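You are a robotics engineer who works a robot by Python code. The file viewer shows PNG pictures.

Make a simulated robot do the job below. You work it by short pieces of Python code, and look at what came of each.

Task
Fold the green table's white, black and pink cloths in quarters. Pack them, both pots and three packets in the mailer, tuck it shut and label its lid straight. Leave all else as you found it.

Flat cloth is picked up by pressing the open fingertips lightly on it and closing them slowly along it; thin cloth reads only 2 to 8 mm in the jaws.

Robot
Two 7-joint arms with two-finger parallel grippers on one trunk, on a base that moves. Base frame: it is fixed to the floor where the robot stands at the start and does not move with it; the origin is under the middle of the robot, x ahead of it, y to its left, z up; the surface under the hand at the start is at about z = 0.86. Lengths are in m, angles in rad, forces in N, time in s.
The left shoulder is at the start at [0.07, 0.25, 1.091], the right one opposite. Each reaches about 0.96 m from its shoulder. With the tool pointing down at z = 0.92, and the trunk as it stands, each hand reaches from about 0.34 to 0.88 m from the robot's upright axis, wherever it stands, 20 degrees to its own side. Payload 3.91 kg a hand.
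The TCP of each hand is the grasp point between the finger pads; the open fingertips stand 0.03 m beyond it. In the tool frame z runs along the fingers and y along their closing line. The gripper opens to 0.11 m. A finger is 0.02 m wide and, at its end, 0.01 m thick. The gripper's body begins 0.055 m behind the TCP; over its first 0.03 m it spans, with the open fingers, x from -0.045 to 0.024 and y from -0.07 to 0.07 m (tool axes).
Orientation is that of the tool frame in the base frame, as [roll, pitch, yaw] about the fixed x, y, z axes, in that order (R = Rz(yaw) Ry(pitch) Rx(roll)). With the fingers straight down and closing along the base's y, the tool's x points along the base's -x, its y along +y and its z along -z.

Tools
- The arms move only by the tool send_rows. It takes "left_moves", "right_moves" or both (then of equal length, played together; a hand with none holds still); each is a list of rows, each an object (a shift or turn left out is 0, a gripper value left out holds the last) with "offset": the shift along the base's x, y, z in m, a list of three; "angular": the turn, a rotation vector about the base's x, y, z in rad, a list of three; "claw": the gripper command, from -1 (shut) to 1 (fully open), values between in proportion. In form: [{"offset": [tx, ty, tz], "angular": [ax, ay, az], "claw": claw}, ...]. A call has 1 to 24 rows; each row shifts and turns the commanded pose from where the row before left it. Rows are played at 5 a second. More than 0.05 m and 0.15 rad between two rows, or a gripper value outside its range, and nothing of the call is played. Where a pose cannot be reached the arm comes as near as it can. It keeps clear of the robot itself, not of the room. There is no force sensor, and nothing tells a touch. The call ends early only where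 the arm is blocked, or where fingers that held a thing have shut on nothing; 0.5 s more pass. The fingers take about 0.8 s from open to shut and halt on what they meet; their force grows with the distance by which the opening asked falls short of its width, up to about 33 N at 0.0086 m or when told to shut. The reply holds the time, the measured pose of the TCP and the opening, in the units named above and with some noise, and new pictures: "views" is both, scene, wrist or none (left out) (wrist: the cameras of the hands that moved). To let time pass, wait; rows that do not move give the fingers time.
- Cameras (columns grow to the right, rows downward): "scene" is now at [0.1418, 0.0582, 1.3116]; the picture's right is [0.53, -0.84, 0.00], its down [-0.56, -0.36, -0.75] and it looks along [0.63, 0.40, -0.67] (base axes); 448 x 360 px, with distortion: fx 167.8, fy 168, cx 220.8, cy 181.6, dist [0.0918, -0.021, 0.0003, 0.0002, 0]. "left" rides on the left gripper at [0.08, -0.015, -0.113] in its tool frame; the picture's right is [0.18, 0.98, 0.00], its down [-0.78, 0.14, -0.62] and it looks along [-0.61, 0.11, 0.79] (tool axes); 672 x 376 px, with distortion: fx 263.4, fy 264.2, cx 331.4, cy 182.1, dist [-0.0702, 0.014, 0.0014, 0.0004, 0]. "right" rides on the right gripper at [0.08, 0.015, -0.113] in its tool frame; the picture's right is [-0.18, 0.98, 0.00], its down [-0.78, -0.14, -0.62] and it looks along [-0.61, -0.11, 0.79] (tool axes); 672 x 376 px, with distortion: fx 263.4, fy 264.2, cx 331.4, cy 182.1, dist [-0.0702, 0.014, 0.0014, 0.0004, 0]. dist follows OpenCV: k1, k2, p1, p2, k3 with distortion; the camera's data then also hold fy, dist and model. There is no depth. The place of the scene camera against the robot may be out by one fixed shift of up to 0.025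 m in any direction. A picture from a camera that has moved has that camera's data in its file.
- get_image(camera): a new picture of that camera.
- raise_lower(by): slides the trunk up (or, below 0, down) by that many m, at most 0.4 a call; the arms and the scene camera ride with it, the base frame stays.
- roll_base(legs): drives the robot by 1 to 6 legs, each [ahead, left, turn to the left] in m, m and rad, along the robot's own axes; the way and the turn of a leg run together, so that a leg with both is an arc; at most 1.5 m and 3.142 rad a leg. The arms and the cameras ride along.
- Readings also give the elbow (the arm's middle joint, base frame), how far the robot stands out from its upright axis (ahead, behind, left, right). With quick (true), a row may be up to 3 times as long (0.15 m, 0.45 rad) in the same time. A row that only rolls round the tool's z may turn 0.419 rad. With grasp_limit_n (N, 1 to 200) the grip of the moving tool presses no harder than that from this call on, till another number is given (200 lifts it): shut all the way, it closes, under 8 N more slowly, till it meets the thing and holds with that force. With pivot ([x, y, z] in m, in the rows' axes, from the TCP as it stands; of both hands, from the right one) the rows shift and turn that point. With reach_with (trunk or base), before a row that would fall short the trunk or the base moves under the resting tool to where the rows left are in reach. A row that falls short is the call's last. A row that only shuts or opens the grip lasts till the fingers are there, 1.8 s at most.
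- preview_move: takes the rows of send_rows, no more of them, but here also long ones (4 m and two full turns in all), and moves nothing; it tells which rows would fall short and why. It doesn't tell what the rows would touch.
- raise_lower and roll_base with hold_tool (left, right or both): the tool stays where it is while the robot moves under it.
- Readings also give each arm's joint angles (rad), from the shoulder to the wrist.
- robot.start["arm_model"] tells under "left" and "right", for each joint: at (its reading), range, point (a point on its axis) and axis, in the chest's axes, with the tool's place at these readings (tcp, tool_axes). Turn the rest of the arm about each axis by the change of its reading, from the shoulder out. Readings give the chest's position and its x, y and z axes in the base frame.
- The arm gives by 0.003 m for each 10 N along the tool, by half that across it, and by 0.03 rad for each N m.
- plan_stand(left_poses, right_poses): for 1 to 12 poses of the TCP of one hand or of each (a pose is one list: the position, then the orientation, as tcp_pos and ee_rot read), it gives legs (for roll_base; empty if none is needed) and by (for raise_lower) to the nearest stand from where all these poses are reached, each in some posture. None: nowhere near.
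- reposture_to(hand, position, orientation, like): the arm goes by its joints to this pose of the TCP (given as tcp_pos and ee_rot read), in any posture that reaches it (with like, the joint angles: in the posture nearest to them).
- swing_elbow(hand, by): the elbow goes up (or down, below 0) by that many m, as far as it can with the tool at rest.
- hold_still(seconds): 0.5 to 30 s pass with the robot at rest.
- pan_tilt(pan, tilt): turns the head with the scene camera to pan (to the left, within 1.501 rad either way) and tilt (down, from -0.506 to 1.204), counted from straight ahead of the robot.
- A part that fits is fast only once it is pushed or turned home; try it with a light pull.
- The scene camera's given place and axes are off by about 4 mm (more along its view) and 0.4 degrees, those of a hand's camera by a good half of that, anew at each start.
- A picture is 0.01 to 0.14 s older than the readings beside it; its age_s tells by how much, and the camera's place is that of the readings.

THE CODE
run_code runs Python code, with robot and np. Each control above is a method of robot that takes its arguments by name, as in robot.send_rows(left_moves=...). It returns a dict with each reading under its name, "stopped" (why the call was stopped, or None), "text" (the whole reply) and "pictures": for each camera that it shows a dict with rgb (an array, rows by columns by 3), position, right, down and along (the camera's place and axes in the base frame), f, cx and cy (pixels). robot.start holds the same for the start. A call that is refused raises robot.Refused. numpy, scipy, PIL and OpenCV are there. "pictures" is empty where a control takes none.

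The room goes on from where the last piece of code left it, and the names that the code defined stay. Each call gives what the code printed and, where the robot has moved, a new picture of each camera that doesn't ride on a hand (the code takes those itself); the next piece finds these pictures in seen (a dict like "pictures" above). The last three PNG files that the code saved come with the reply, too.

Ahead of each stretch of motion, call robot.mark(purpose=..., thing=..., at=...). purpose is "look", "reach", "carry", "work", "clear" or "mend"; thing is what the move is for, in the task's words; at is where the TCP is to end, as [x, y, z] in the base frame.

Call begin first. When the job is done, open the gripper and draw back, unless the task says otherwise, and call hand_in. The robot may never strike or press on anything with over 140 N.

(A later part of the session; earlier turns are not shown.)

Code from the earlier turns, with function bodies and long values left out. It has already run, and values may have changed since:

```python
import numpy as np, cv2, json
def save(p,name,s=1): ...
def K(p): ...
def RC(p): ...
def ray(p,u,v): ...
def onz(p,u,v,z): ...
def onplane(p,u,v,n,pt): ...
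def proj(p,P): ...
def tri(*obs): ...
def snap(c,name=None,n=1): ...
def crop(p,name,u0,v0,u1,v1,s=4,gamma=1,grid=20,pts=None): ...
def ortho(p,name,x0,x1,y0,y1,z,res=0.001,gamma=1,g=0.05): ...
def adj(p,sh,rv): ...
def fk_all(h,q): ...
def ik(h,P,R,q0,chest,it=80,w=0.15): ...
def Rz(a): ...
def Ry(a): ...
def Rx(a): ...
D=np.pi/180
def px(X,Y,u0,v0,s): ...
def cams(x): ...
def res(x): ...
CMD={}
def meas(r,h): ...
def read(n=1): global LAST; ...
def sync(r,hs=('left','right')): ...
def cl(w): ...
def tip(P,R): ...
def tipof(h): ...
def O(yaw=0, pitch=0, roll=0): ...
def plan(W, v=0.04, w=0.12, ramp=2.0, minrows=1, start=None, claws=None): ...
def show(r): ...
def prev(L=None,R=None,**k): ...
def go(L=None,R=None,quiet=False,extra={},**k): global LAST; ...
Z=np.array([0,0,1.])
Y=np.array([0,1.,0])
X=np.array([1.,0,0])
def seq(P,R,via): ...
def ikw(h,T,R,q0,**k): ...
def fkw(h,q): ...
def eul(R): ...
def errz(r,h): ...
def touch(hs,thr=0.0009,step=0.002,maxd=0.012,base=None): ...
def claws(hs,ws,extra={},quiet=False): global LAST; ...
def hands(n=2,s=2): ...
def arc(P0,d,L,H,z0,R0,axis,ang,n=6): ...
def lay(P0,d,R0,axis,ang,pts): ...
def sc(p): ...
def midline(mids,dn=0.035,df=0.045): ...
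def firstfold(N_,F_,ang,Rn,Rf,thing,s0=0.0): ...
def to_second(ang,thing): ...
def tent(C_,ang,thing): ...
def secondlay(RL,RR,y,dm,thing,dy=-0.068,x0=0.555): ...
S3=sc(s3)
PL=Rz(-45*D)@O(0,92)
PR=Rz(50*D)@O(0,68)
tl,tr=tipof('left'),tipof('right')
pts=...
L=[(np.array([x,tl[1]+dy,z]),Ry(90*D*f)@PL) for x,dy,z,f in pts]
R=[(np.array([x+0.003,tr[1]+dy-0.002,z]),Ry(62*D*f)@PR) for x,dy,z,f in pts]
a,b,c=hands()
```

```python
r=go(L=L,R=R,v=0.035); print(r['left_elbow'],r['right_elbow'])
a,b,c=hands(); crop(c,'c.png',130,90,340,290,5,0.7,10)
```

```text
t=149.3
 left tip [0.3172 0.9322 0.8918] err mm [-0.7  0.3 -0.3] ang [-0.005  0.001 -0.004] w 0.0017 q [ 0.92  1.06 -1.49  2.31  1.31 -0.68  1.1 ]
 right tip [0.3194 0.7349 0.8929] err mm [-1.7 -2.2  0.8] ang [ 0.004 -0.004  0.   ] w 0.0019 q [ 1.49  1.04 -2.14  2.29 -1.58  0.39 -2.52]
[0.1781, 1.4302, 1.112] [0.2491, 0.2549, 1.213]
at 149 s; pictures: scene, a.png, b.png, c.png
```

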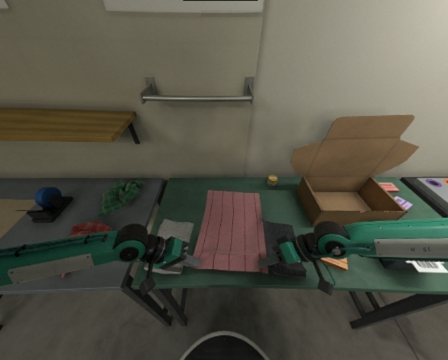

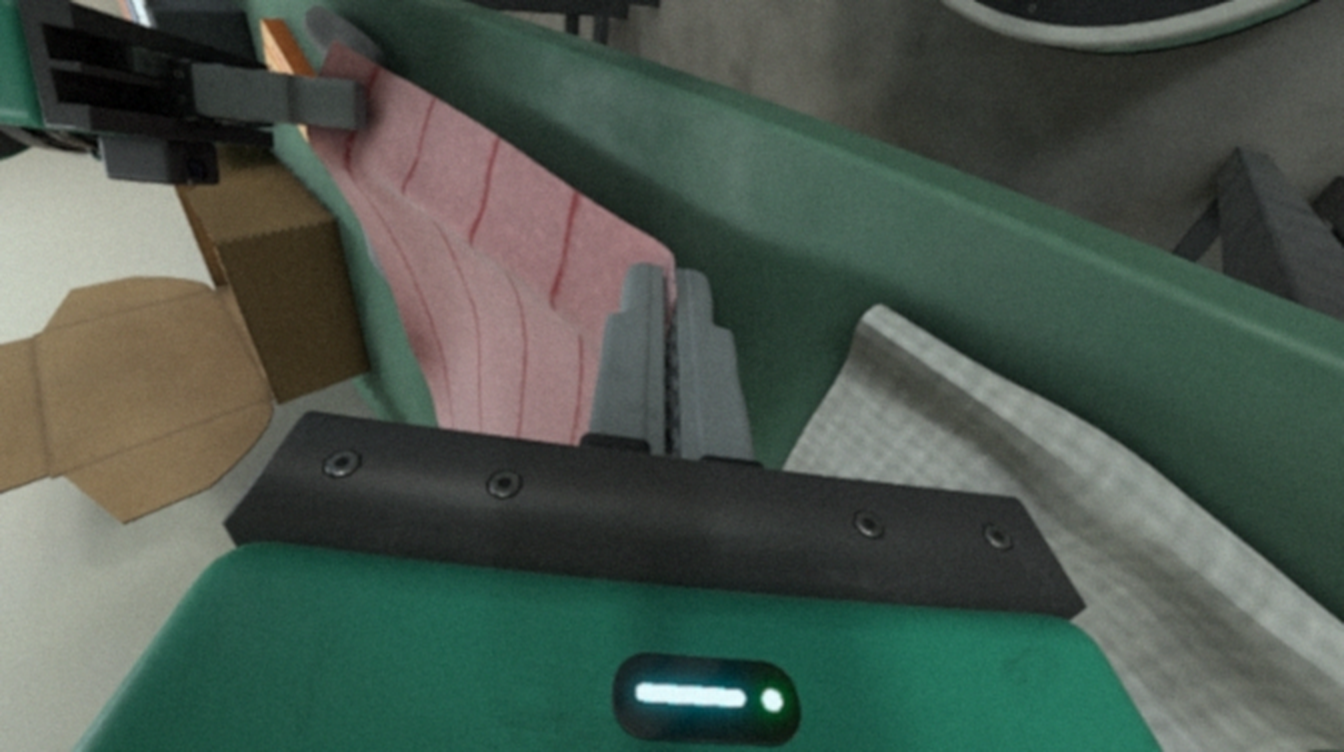

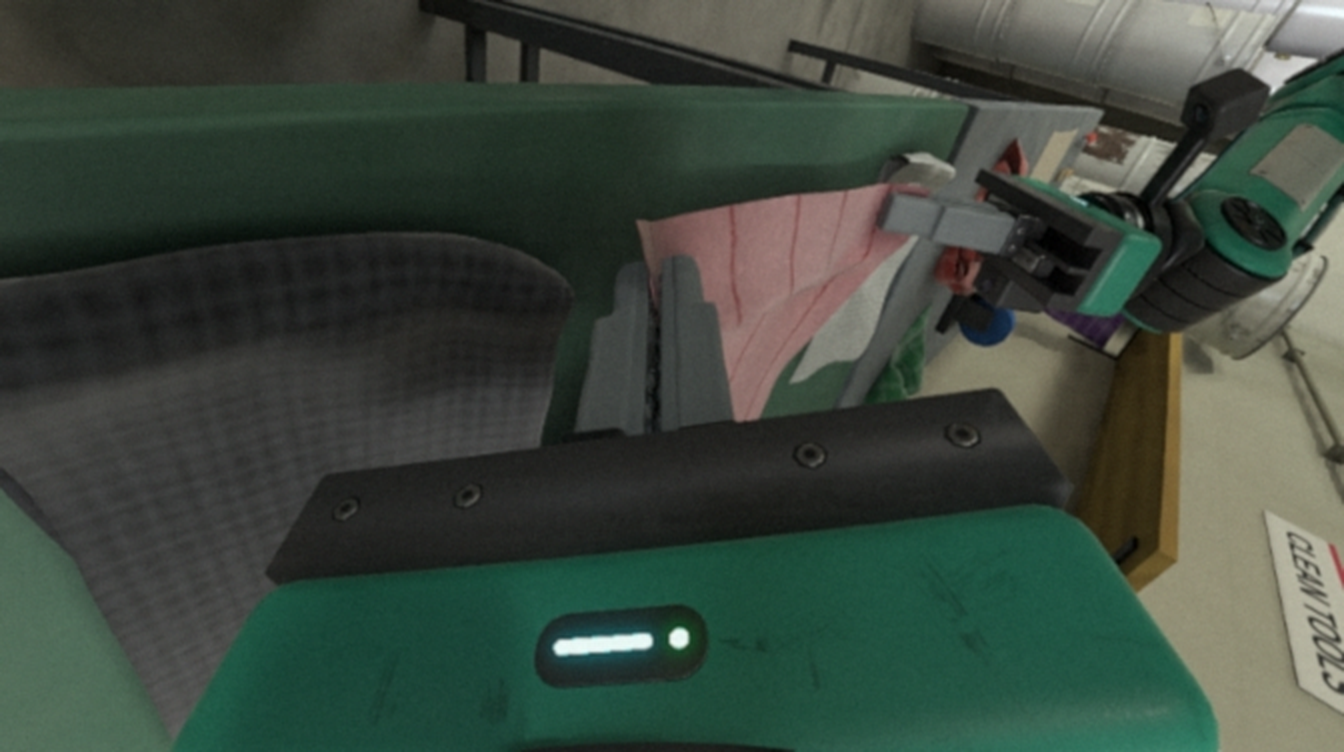

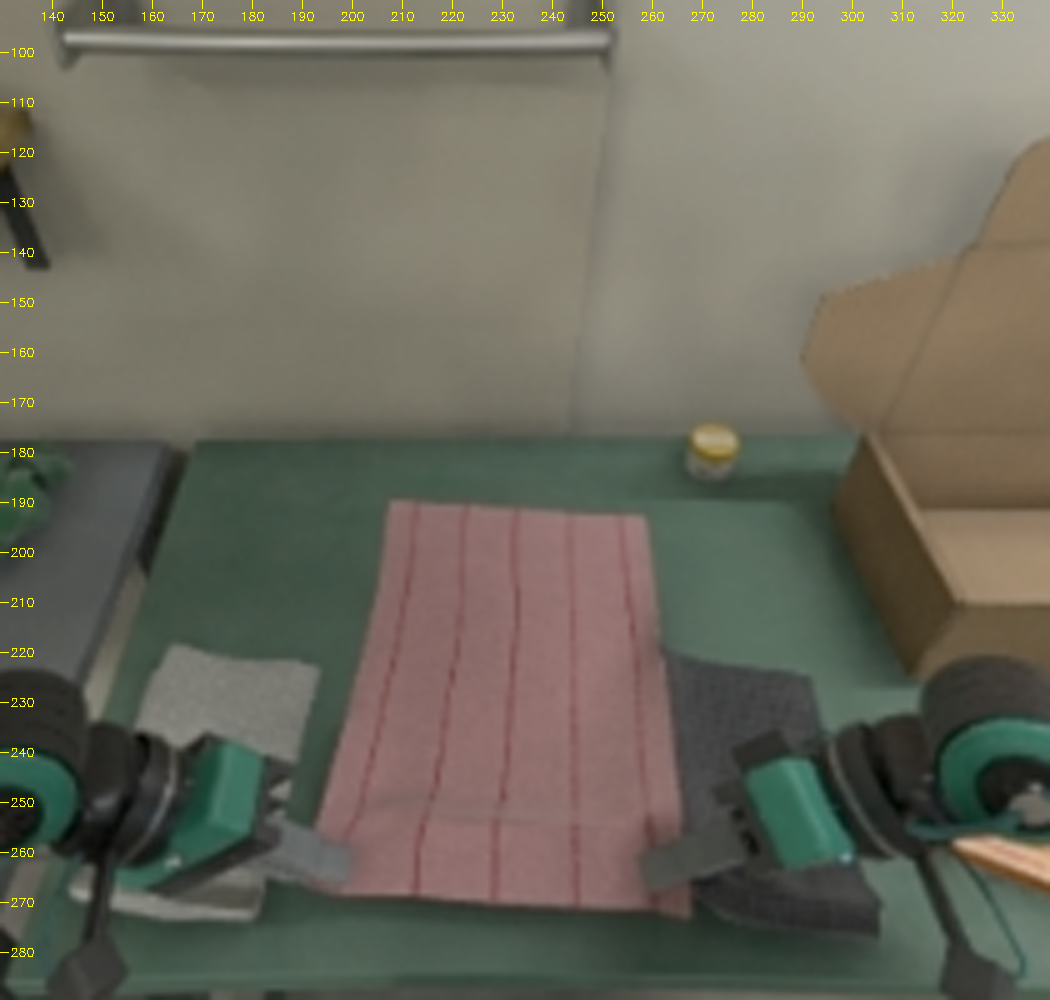

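```python
tl,tr=tipof('left'),tipof('right')
robot.mark(purpose='carry',thing='pink cloth',at=(CMD['left'][0]+[-0.022,0.008,-0.004]).tolist())
go(L=[(tl+[-0.022,0.008,-0.004],)],R=[(tr+[-0.022,0.008,-0.002],)],v=0.012,quiet=True)
tl,tr=tipof('left'),tipof('right')
robot.mark(purpose='clear',thing='pink cloth',at=(CMD['left'][0]+[0,0.035,0.035]).tolist())
claws(['left','right'],[0.012,0.024],quiet=True)
Rn=O(-2); Rf=Rz(-2*D)@O(0,30)
L=[(tl+[-0.005,0.035,0.025],),([0.30,0.94,0.945],O(0,0,-28),0.04),([0.315,0.87,0.925],O(0,0,-8),0.05),([0.32,0.843,0.905],Rn)]
R=[(tr+[-0.005,-0.035,0.03],),([0.40,0.72,0.965],O(0,5,30),0.04),([0.56,0.79,0.935],O(0,22,8),0.05),([0.62,0.82,0.90],Rf)]
r=prev(L=L,R=R)
robot.mark(purpose='reach',thing='pink cloth',at=tip(*L[-1][:2]).tolist())
go(L=L,R=R,v=[0.018,0.04,0.045,0.03])
a,b,c=hands(); ortho(sc(c),'c.png',0.22,0.78,0.5,1.15,0.86,0.0008,0.7)
```

```text
14 rows: every row is in reach
t=155.7
 left tip [0.3194 0.8436 0.9047] err mm [-0.6  0.5 -0.3] ang [ 0.004 -0.     0.001] w 0.0490 q [ 1.26  0.33 -1.62  2.15  1.24 -1.6   1.76]
 right tip [0.6187 0.819  0.9   ] err mm [-1.4 -1.  -0.1] ang [-0.    -0.003  0.   ] w 0.0487 q [ 1.68  0.26 -2.1   1.65 -2.11  1.06 -1.44]
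at 156 s; pictures: scene, a.png, b.png, c.png
```

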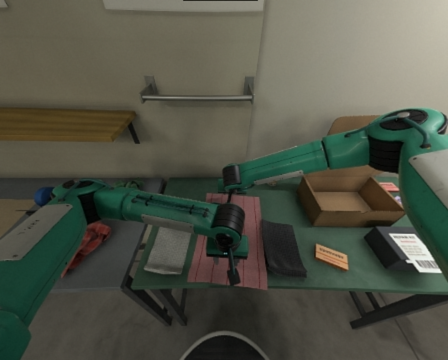

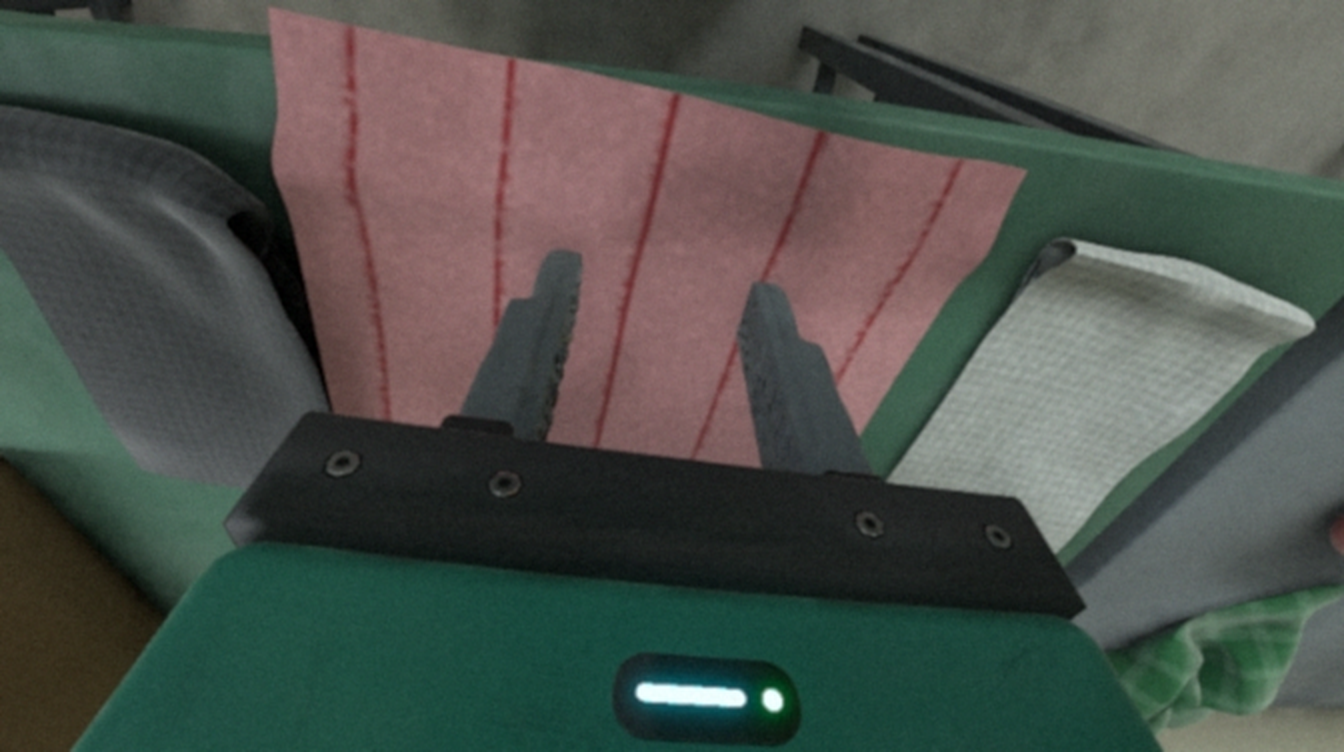

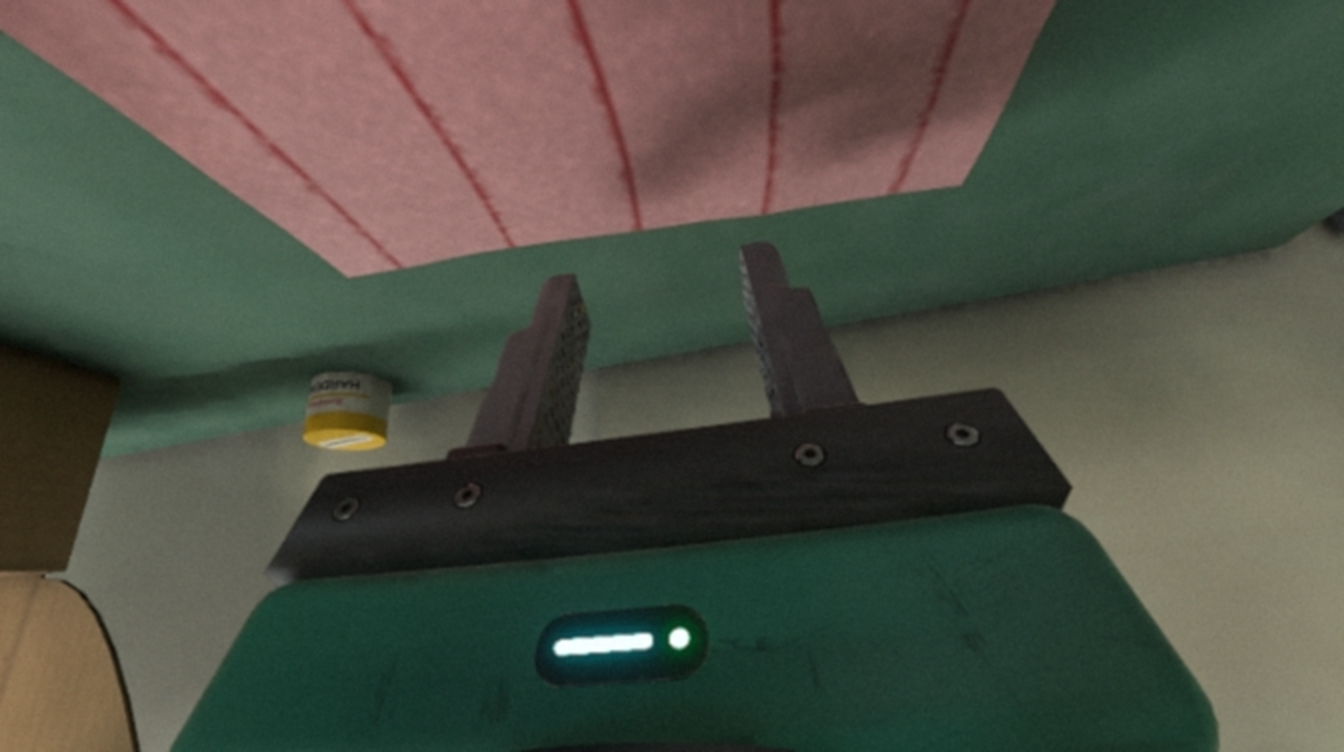

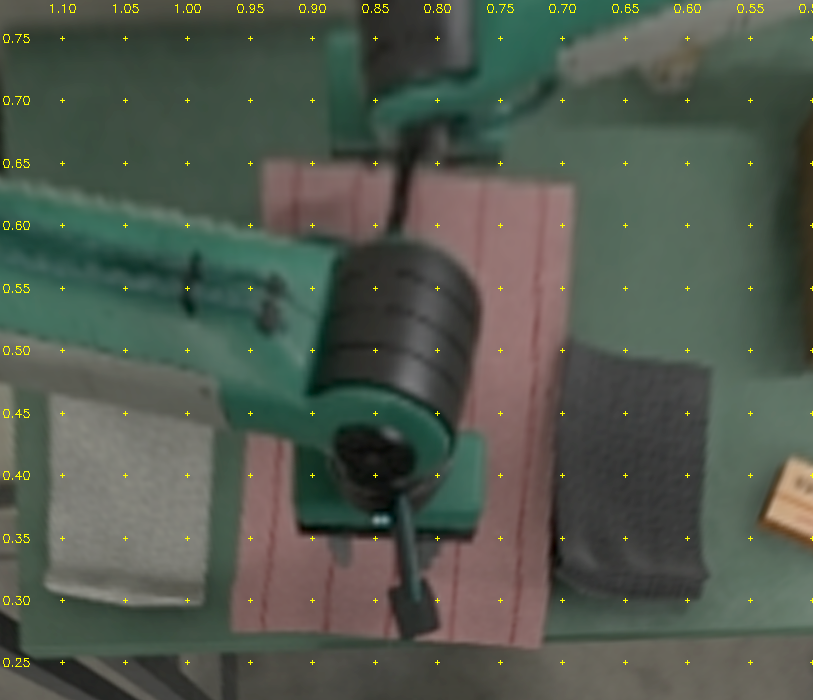

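```python
mids=[]
for p,u,v,m,z in [(a,(269,7),(1027,170),(678,93),0.864),(b,(350,278),(963,184),(639,231),0.859)]:
    A=onz(p,*px(*u,0,0,2),z);B=onz(p,*px(*v,0,0,2),z);M=onz(p,*px(*m,0,0,2),z); print(A,B,(A+B)/2,M,np.linalg.norm(A-B)); mids.append(((A+B)/2+M)/2)
N_,F_,ang=midline(mids,0.04,0.035); print(N_,F_,ang)
Rn=O(ang); Rf=Rz(ang*D)@O(0,30)
robot.mark(purpose='reach',thing='pink cloth',at=tip(N_+0.863*Z,Rn).tolist())
go(L=[(N_+0.88*Z,Rn),(N_+0.8632*Z,Rn)],R=[(F_+0.879*Z,Rf),(F_+0.8612*Z,Rf)],v=[0.015,0.008])
```

```text
[0.2626 0.7154 0.864 ] [0.2757 0.9669 0.864 ] [0.2691 0.8412 0.864 ] [0.2713 0.8409 0.864 ] 0.25192364815770396
[0.6341 0.6887 0.859 ] [0.6498 0.9318 0.859 ] [0.6419 0.8102 0.859 ] [0.6424 0.8093 0.859 ] 0.2436209009619845
[0.3101 0.8377 0.    ] [0.6083 0.814  0.    ] -4.810038143856603
t=157.2
 left tip [0.3096 0.8387 0.8647] err mm [-0.4  1.   1.5] ang [-0.     0.002  0.005] w 0.0487 q [ 1.2   0.32 -1.69  2.12  1.15 -1.55  1.72]
 right tip [0.6074 0.8127 0.8636] err mm [-1.  -1.2  2.3] ang [-0.004 -0.005  0.004] w 0.0487 q [ 1.62  0.25 -2.14  1.64 -2.18  1.06 -1.34]
at 157 s; pictures: scene
```

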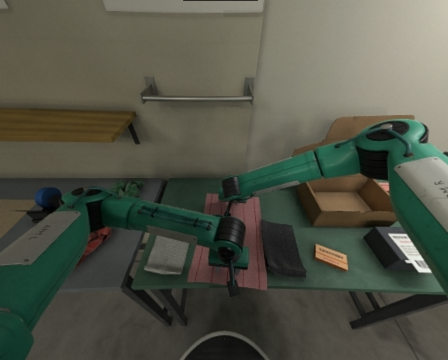

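```python
robot.mark(purpose='work',thing='pink cloth',at=CMD['left'][0].tolist())
r=claws(['left','right'],[0.042,0.035,0.028,0.021,0.014,0.0])
if min(r['left_grip_width'],r['right_grip_width'])>0.0012:
    Ld=np.linalg.norm(F_-N_); N2=np.array([0.345,0.75,0]); F2=N2+Ld*X
    pts=[(0,0.992,0),(0.04,0.965,0.2),(0.085,0.915,0.6),(0.125,0.884,1),(0.165,0.875,1)]
    La=[(N_*0.8+N2*0.2+0.94*Z,Rn)]+lay(N2,Y,O(0),X,-10,pts); Ra=[(F_*0.8+F2*0.2+0.94*Z,Rf)]+lay(F2,Y,O(0,30),X,-10,pts)
    r=prev(L=La,R=Ra,v=0.022)
    if 'short' not in r['text']:
        robot.mark(purpose='work',thing='pink cloth',at=tip(*La[-1]).tolist())
        go(L=La,R=Ra,v=0.022)
a,b,c=hands()
```

```text
t=160.0
 left tip [0.3098 0.8385 0.8647] err mm [-0.3  1.   1.5] ang [-0.006  0.    -0.002] w 0.0019 q [ 1.2   0.32 -1.69  2.12  1.14 -1.55  1.71]
 right tip [0.6069 0.813  0.8636] err mm [-1.5 -1.   2.3] ang [ 0.003 -0.006  0.   ] w 0.0019 q [ 1.62  0.25 -2.13  1.65 -2.18  1.06 -1.33]
20 rows: every row is in reach
t=165.2
 left tip [0.3444 0.9169 0.8744] err mm [-0.6  1.9 -0.5] ang [ 0.002 -0.002 -0.004] w 0.0019 q [ 1.18  0.66 -1.61  2.21  1.15 -1.37  1.54]
 right tip [0.6433 0.9132 0.8752] err mm [-1.  -1.8  0.1] ang [-0.001 -0.007 -0.001] w 0.0019 q [ 1.6  -0.06 -2.11  1.29 -1.99  1.16 -1.6 ]
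at 165 s; pictures: scene, a.png, b.png
```

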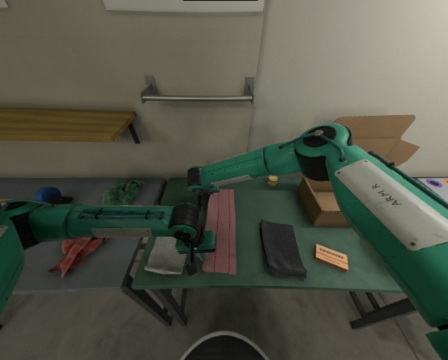

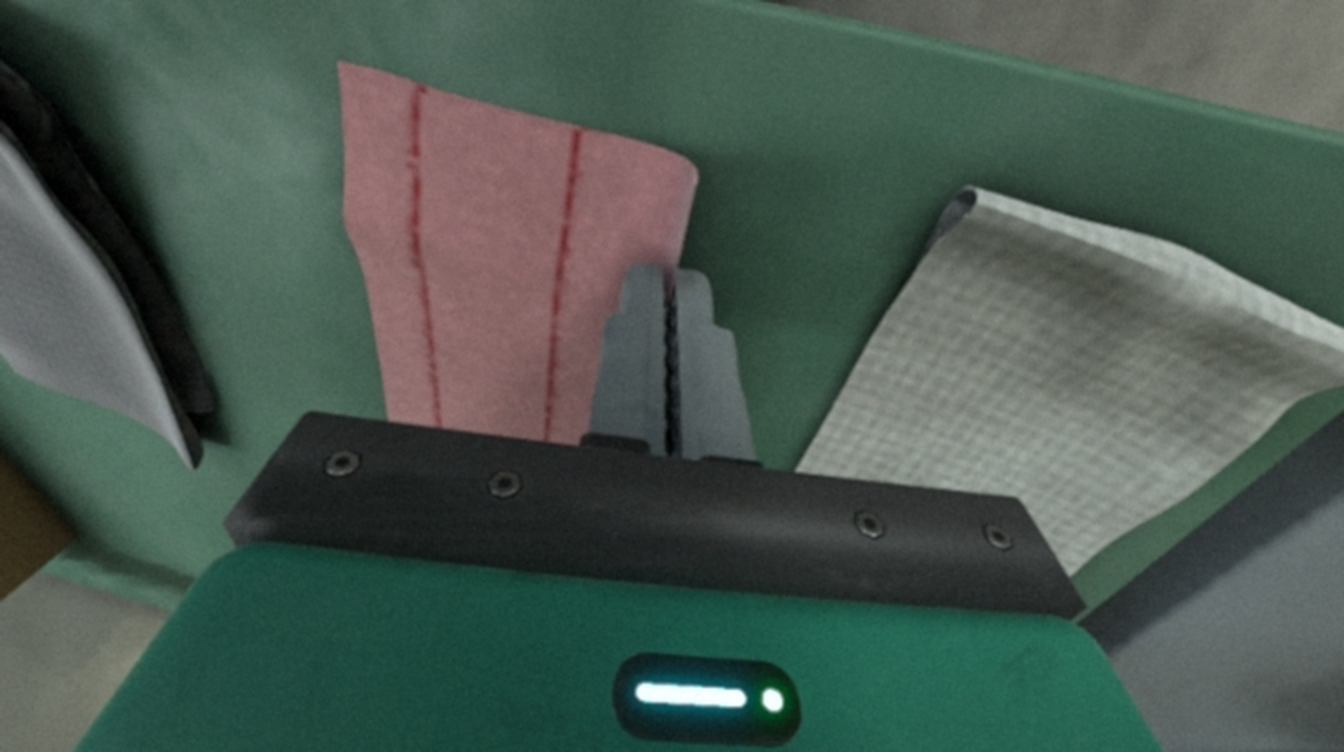

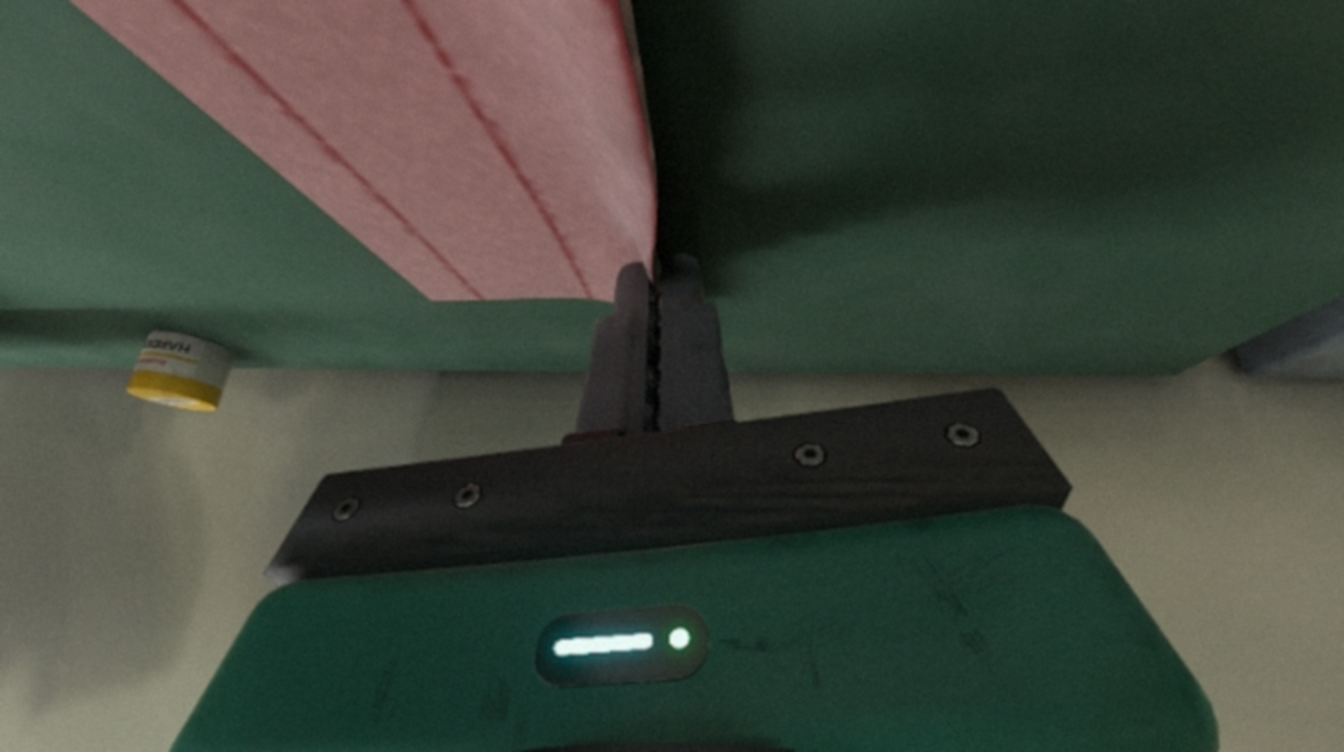

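```python
to_second(0,'pink cloth')
a,b,c=hands(); ortho(a,'c.png',0.25,0.78,0.72,1.01,0.866,0.0005,0.8)
```

```text
21 rows: every row is in reach
t=171.8
 left tip [0.4974 0.9266 0.9193] err mm [-1.2  1.6 -0.7] ang [-0.    -0.001 -0.002] w 0.0588 q [ 1.4   0.56 -1.61  1.81  1.43 -1.38 -0.34]
 right tip [0.498  0.8125 0.9245] err mm [-0.7 -2.5 -0.5] ang [-0.    -0.003 -0.002] w 0.0658 q [ 1.41  0.71 -1.74  1.86 -1.44  0.74 -0.55]
at 172 s; pictures: scene, a.png, b.png, c.png
```

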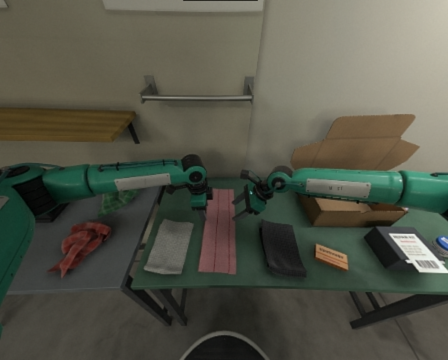

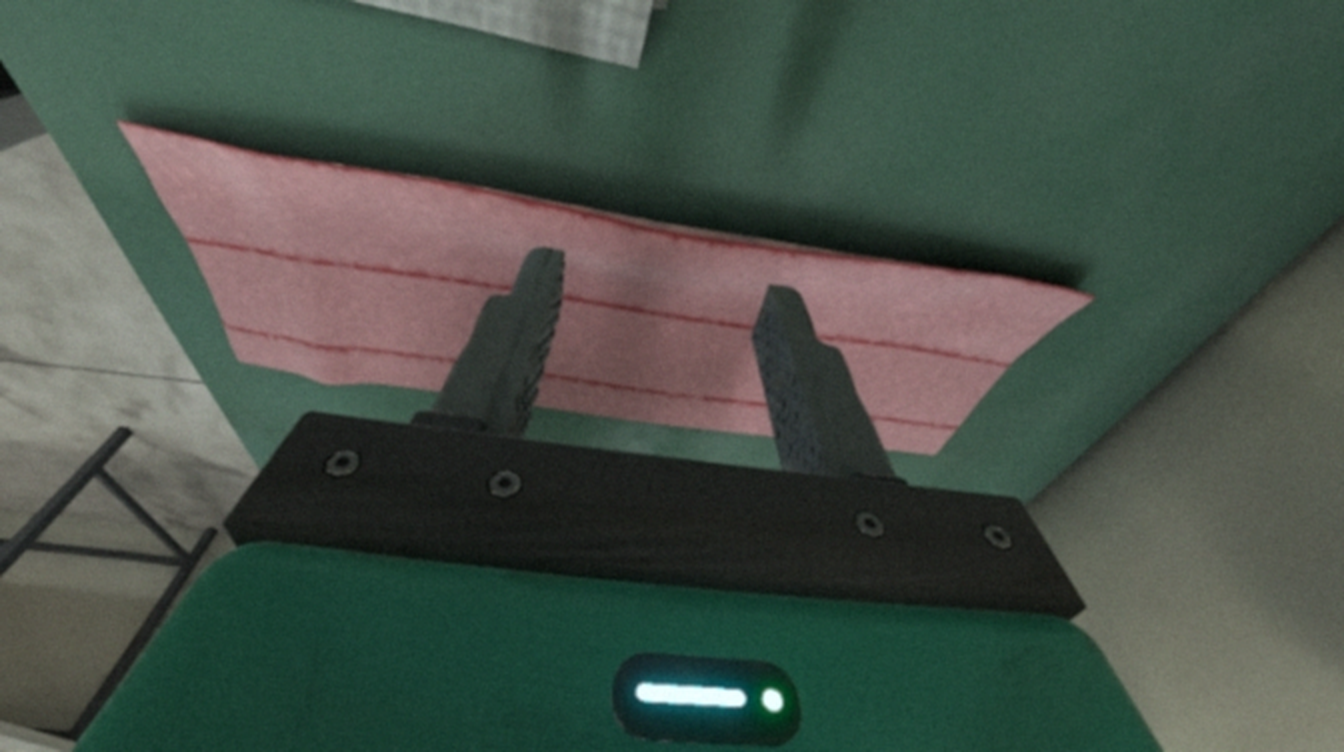

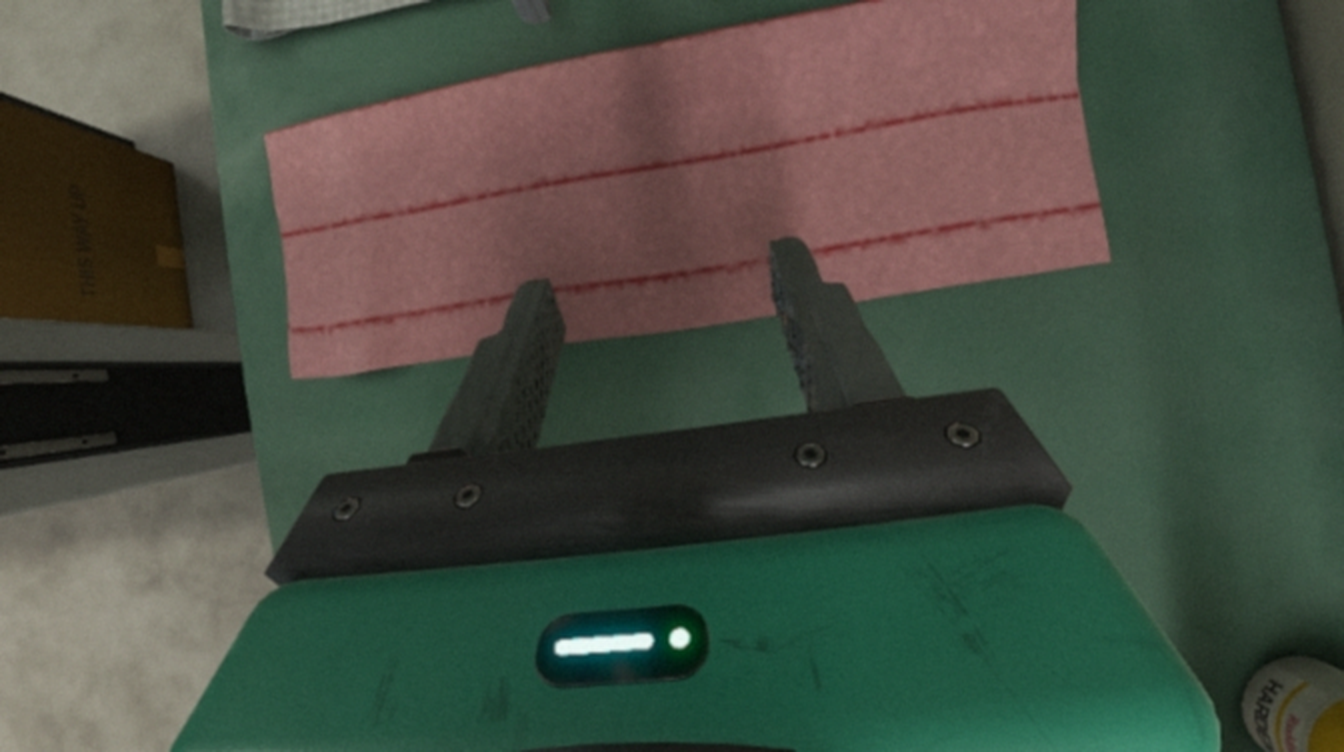

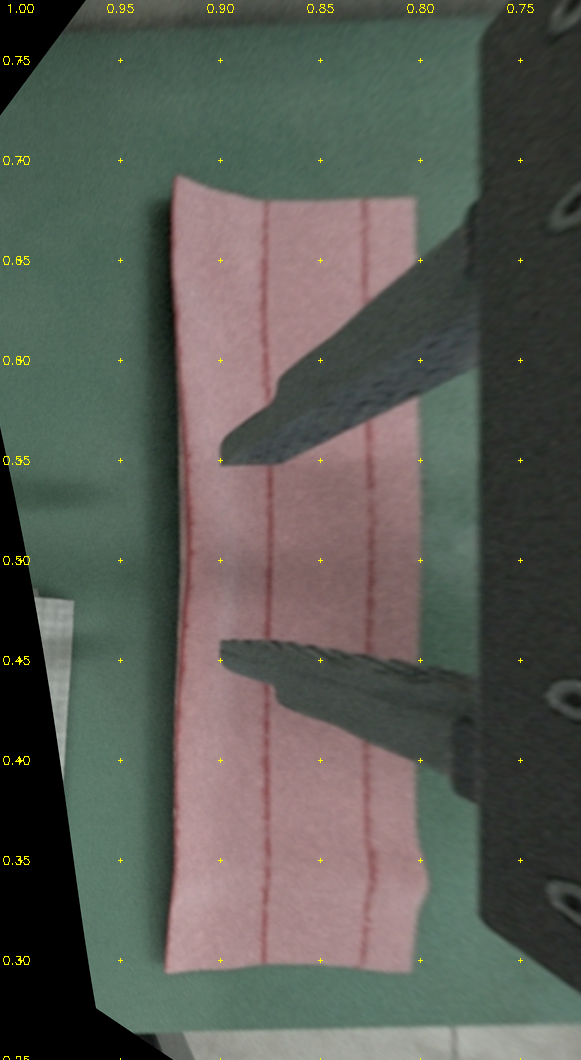

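```python
C_=np.array([0.489,0.911,0])
RL=tent(C_,0,'pink cloth')
a,b,c=hands(); crop(c,'c.png',180,170,280,285,9,0.7,10)
```

```text
t=173.4
 left tip [0.4884 0.9125 0.8662] err mm [-0.6  1.4  1.7] ang [ 0.004 -0.002 -0.002] w 0.0588 q [ 1.35  0.46 -1.7   1.76  1.33 -1.39 -0.27]
 right tip [0.4976 0.8123 0.9248] err mm [-1.1 -2.7 -0.2] ang [-0.    -0.003 -0.   ] w 0.0658 q [ 1.41  0.71 -1.74  1.85 -1.44  0.74 -0.55]
t=176.4
 left tip [0.4891 0.9117 0.8692] err mm [0.1 0.8 4.7] ang [-0.002 -0.    -0.005] w 0.0072 q [ 1.36  0.47 -1.69  1.75  1.34 -1.39 -0.28]
 right tip [0.4976 0.8121 0.9246] err mm [-1.1 -2.9 -0.4] ang [-0.    -0.003 -0.   ] w 0.0658 q [ 1.41  0.71 -1.74  1.85 -1.44  0.74 -0.55]
t=177.9
 left tip [0.488  0.9123 0.9099] err mm [-0.9  1.3 -0.1] ang [ 0.     0.002 -0.002] w 0.0029 q [ 1.4   0.52 -1.64  1.82  1.41 -1.37 -0.29]
 right tip [0.4979 0.8123 0.9247] err mm [-0.8 -2.7 -0.3] ang [-0.    -0.003 -0.   ] w 0.0658 q [ 1.41  0.71 -1.74  1.85 -1.44  0.74 -0.55]
at 178 s; pictures: scene, a.png, b.png, c.png
```

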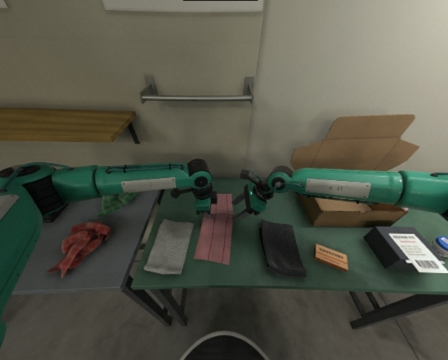

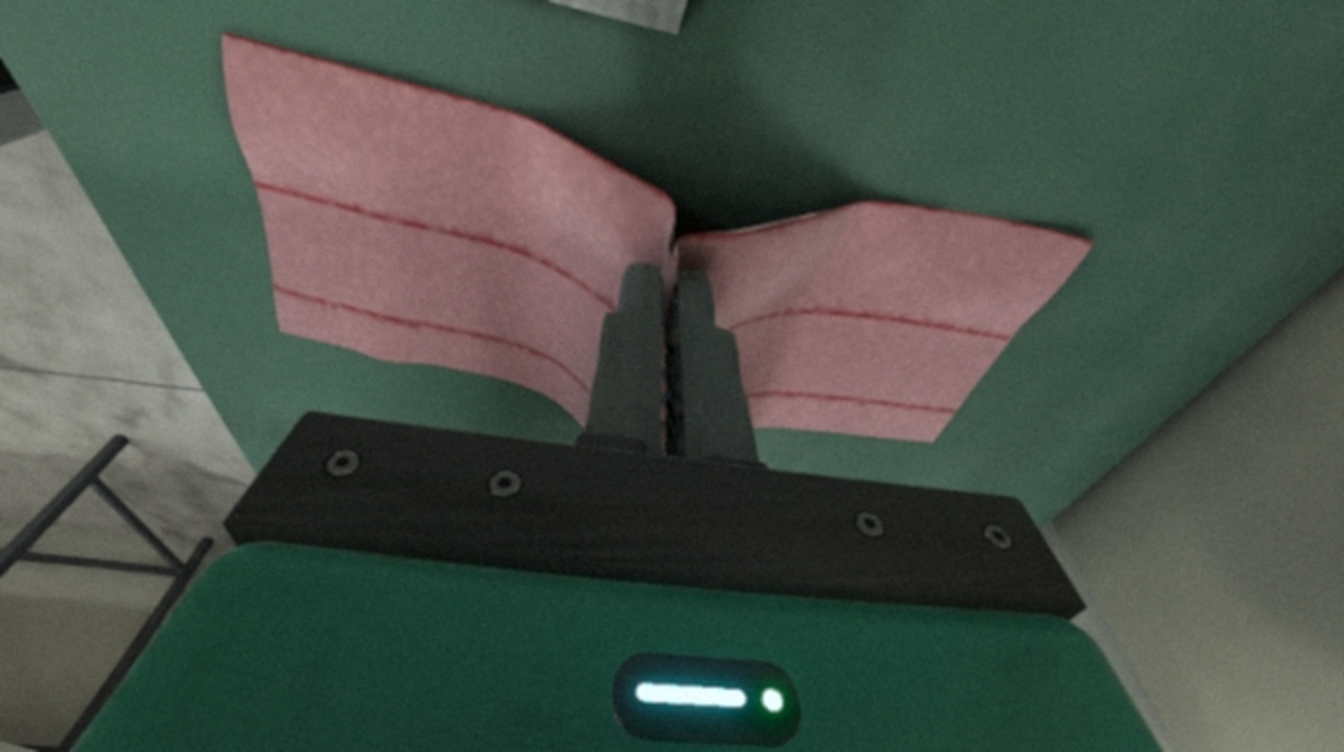

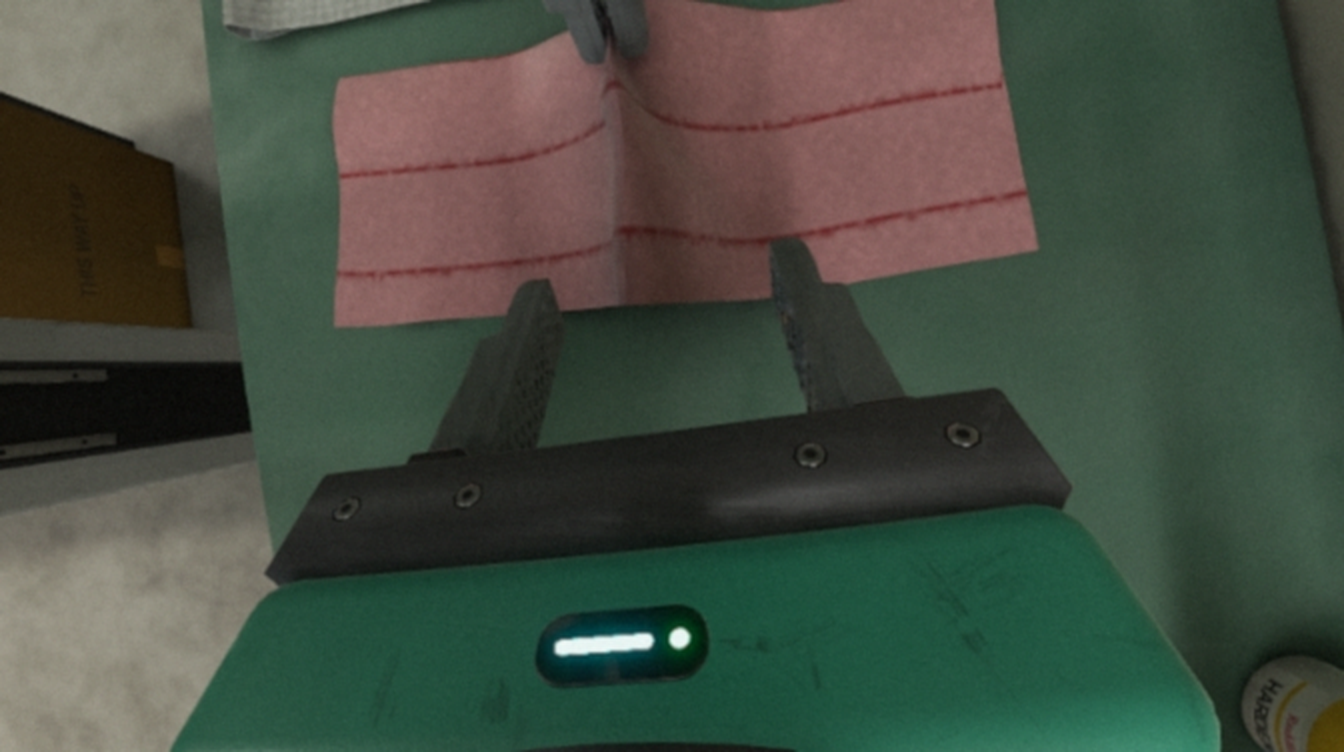

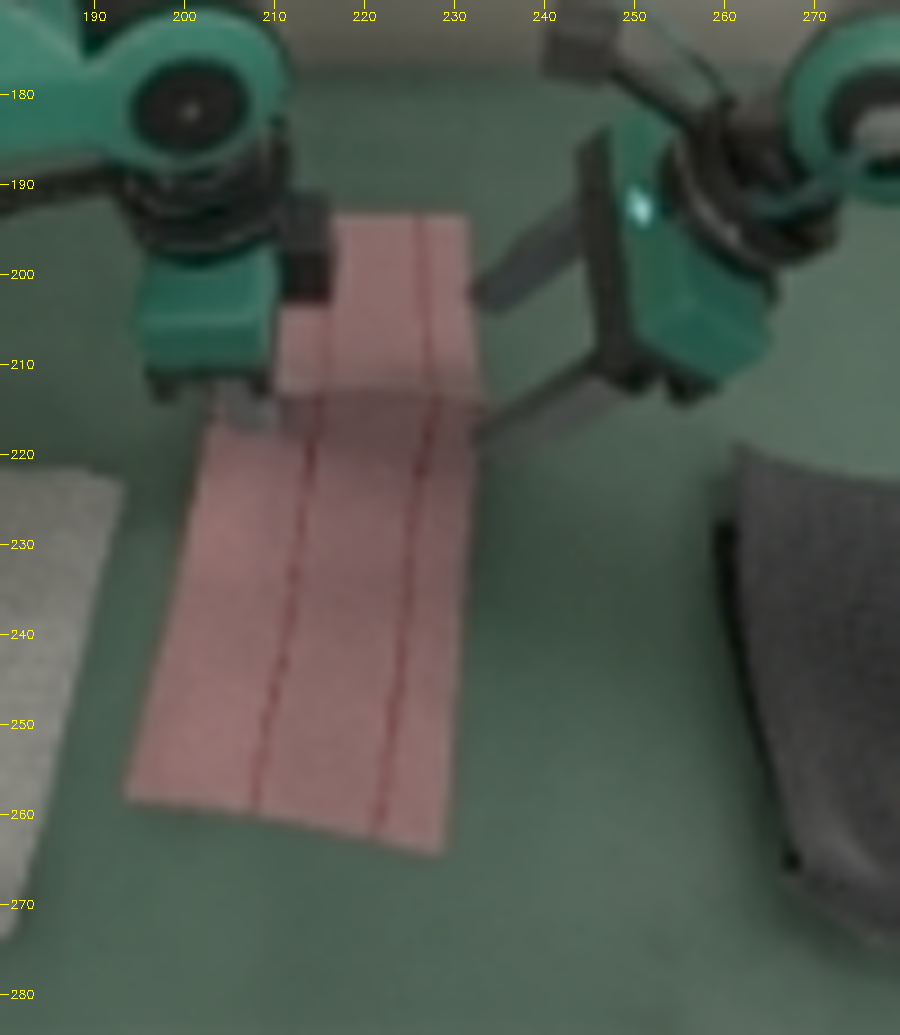

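```python
P,e=tri((b,*px(622,305,0,0,2)),(sc(c),*px(485,402,180,170,9))); print(P,e)
A=onz(b,*px(335,327,0,0,2),0.861);B=onz(b,*px(1038,249,0,0,2),0.861); print(A,B,(A+B)/2)
RR=O(-90,0,38); G=np.array([(P[0]+(A[0]+B[0])/2)/2+0.001,P[1]+0.03,min(P[2]-0.024,0.897)]); print(G)
assert abs(G[0]-0.49)<0.01 and 0.83<G[1]<0.85 and G[2]>0.885
robot.mark(purpose='reach',thing='pink cloth',at=tip(G,RR).tolist())
go(R=[(G,RR,0.068)],v=0.012,quiet=True)
claws(['right'],[0.054,0.04,0.027,0.014,0.0])
a,b,c=hands()
```

```text
[0.4841 0.8126 0.9223] [0.0025939086907123612, 0.002593908690712585]
[0.3341 0.8303 0.861 ] [0.6487 0.8154 0.861 ] [0.4914 0.8229 0.861 ]
[0.4888 0.8426 0.897 ]
t=182.4
 left tip [0.4883 0.9126 0.9094] err mm [-0.6  1.6 -0.6] ang [ 0.     0.002 -0.002] w 0.0029 q [ 1.4   0.52 -1.64  1.82  1.4  -1.37 -0.29]
 right tip [0.4883 0.8396 0.8974] err mm [-0.4 -3.   0.4] ang [0.002 0.003 0.   ] w 0.0029 q [ 1.39  0.64 -1.78  1.83 -1.5   0.68 -0.48]
at 182 s; pictures: scene, a.png, b.png
```

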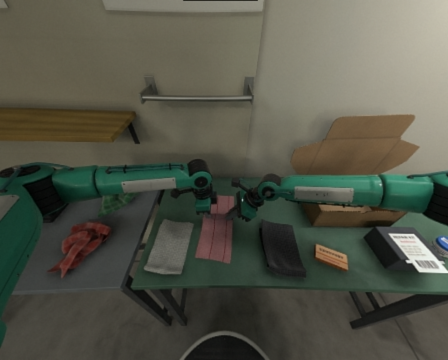

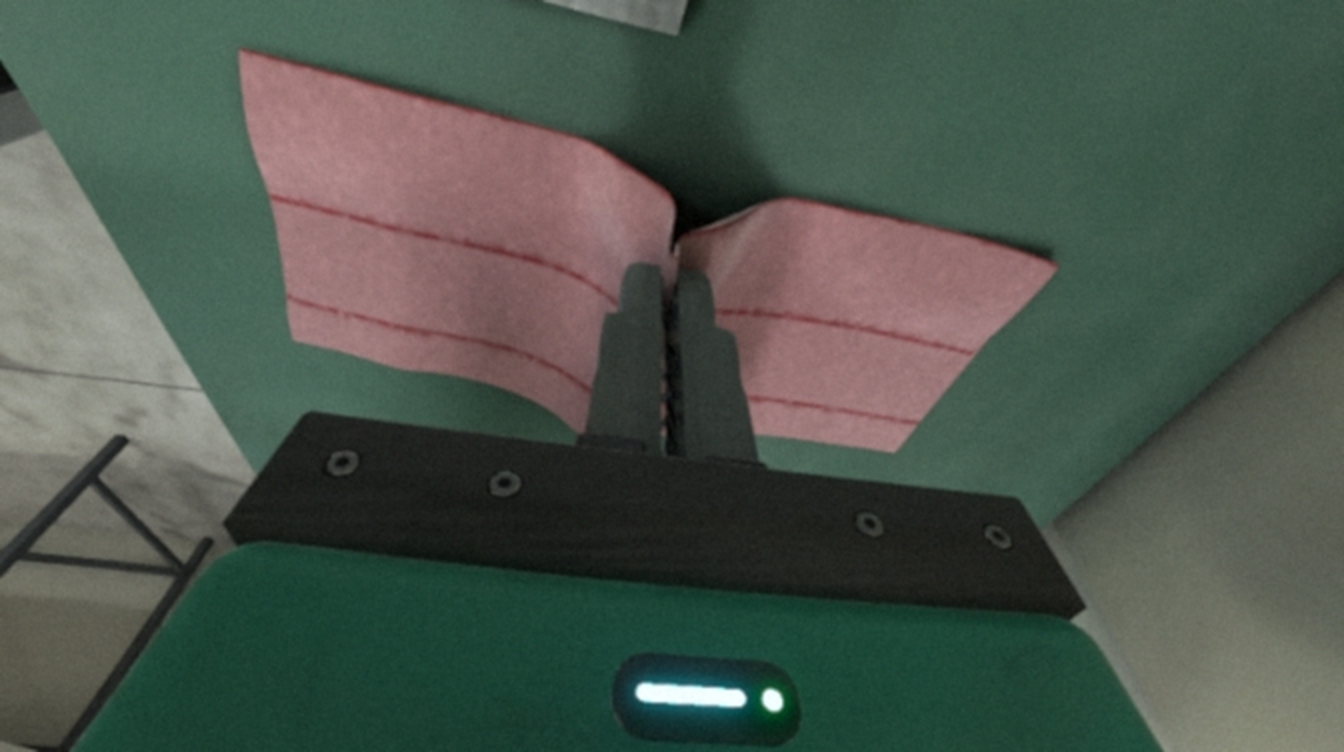

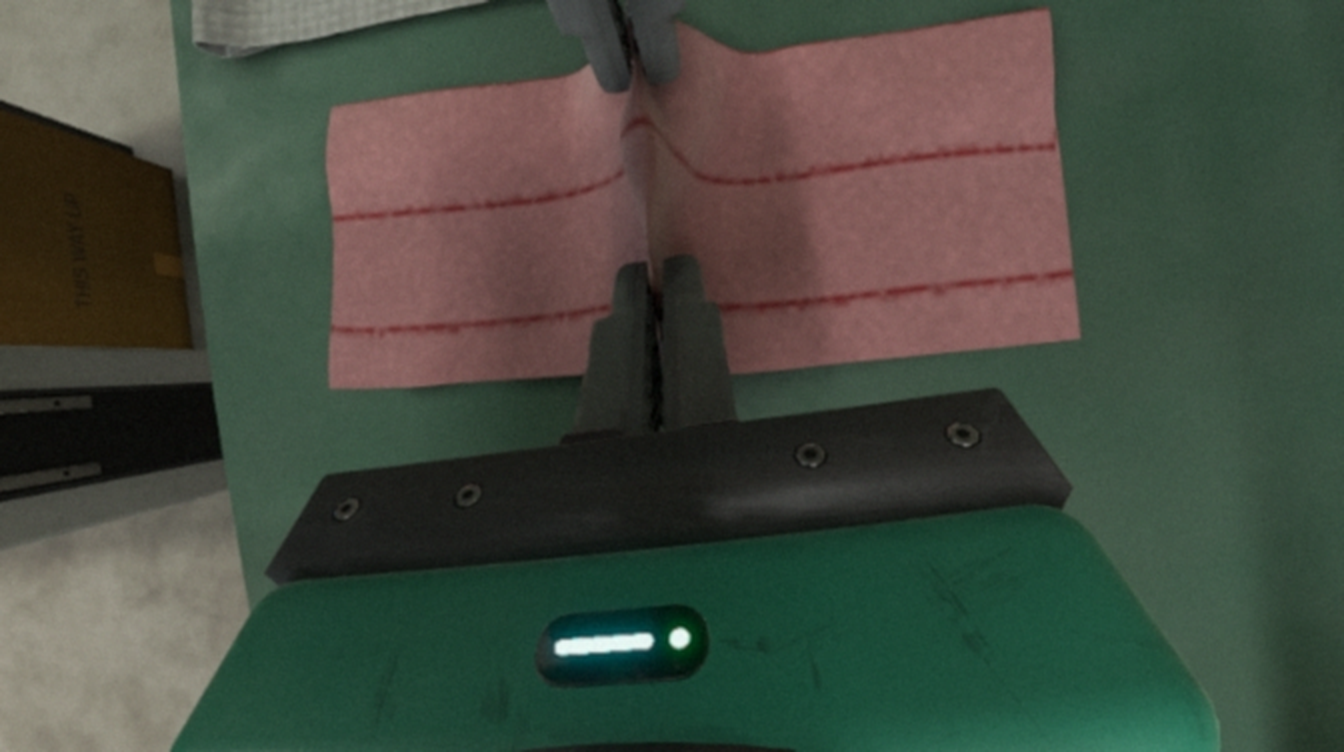

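```python
L,R=secondlay(RL,RR,0.905,0.012,'pink cloth',dy=-0.069,x0=0.565)
r=prev(L=L,R=R,v=0.027)
if 'short' not in r['text']:
    robot.mark(purpose='work',thing='pink cloth',at=tip(*L[-1]).tolist())
    go(L=L,R=R,v=0.027)
    a,b,c=hands()
```

```text
20 rows: every row is in reach
t=186.9
 left tip [0.3425 0.9071 0.8864] err mm [-0.5  2.1  0.4] ang [-0.001 -0.001 -0.   ] w 0.0029 q [ 1.31  0.56 -1.76  2.29  0.99 -1.42  0.19]
 right tip [0.354  0.8335 0.883 ] err mm [-0.4 -2.4  0.7] ang [-0.001  0.003 -0.   ] w 0.0029 q [ 1.23  0.75 -1.81  2.26 -2.32  0.74  0.11]
at 187 s; pictures: scene, a.png, b.png
```

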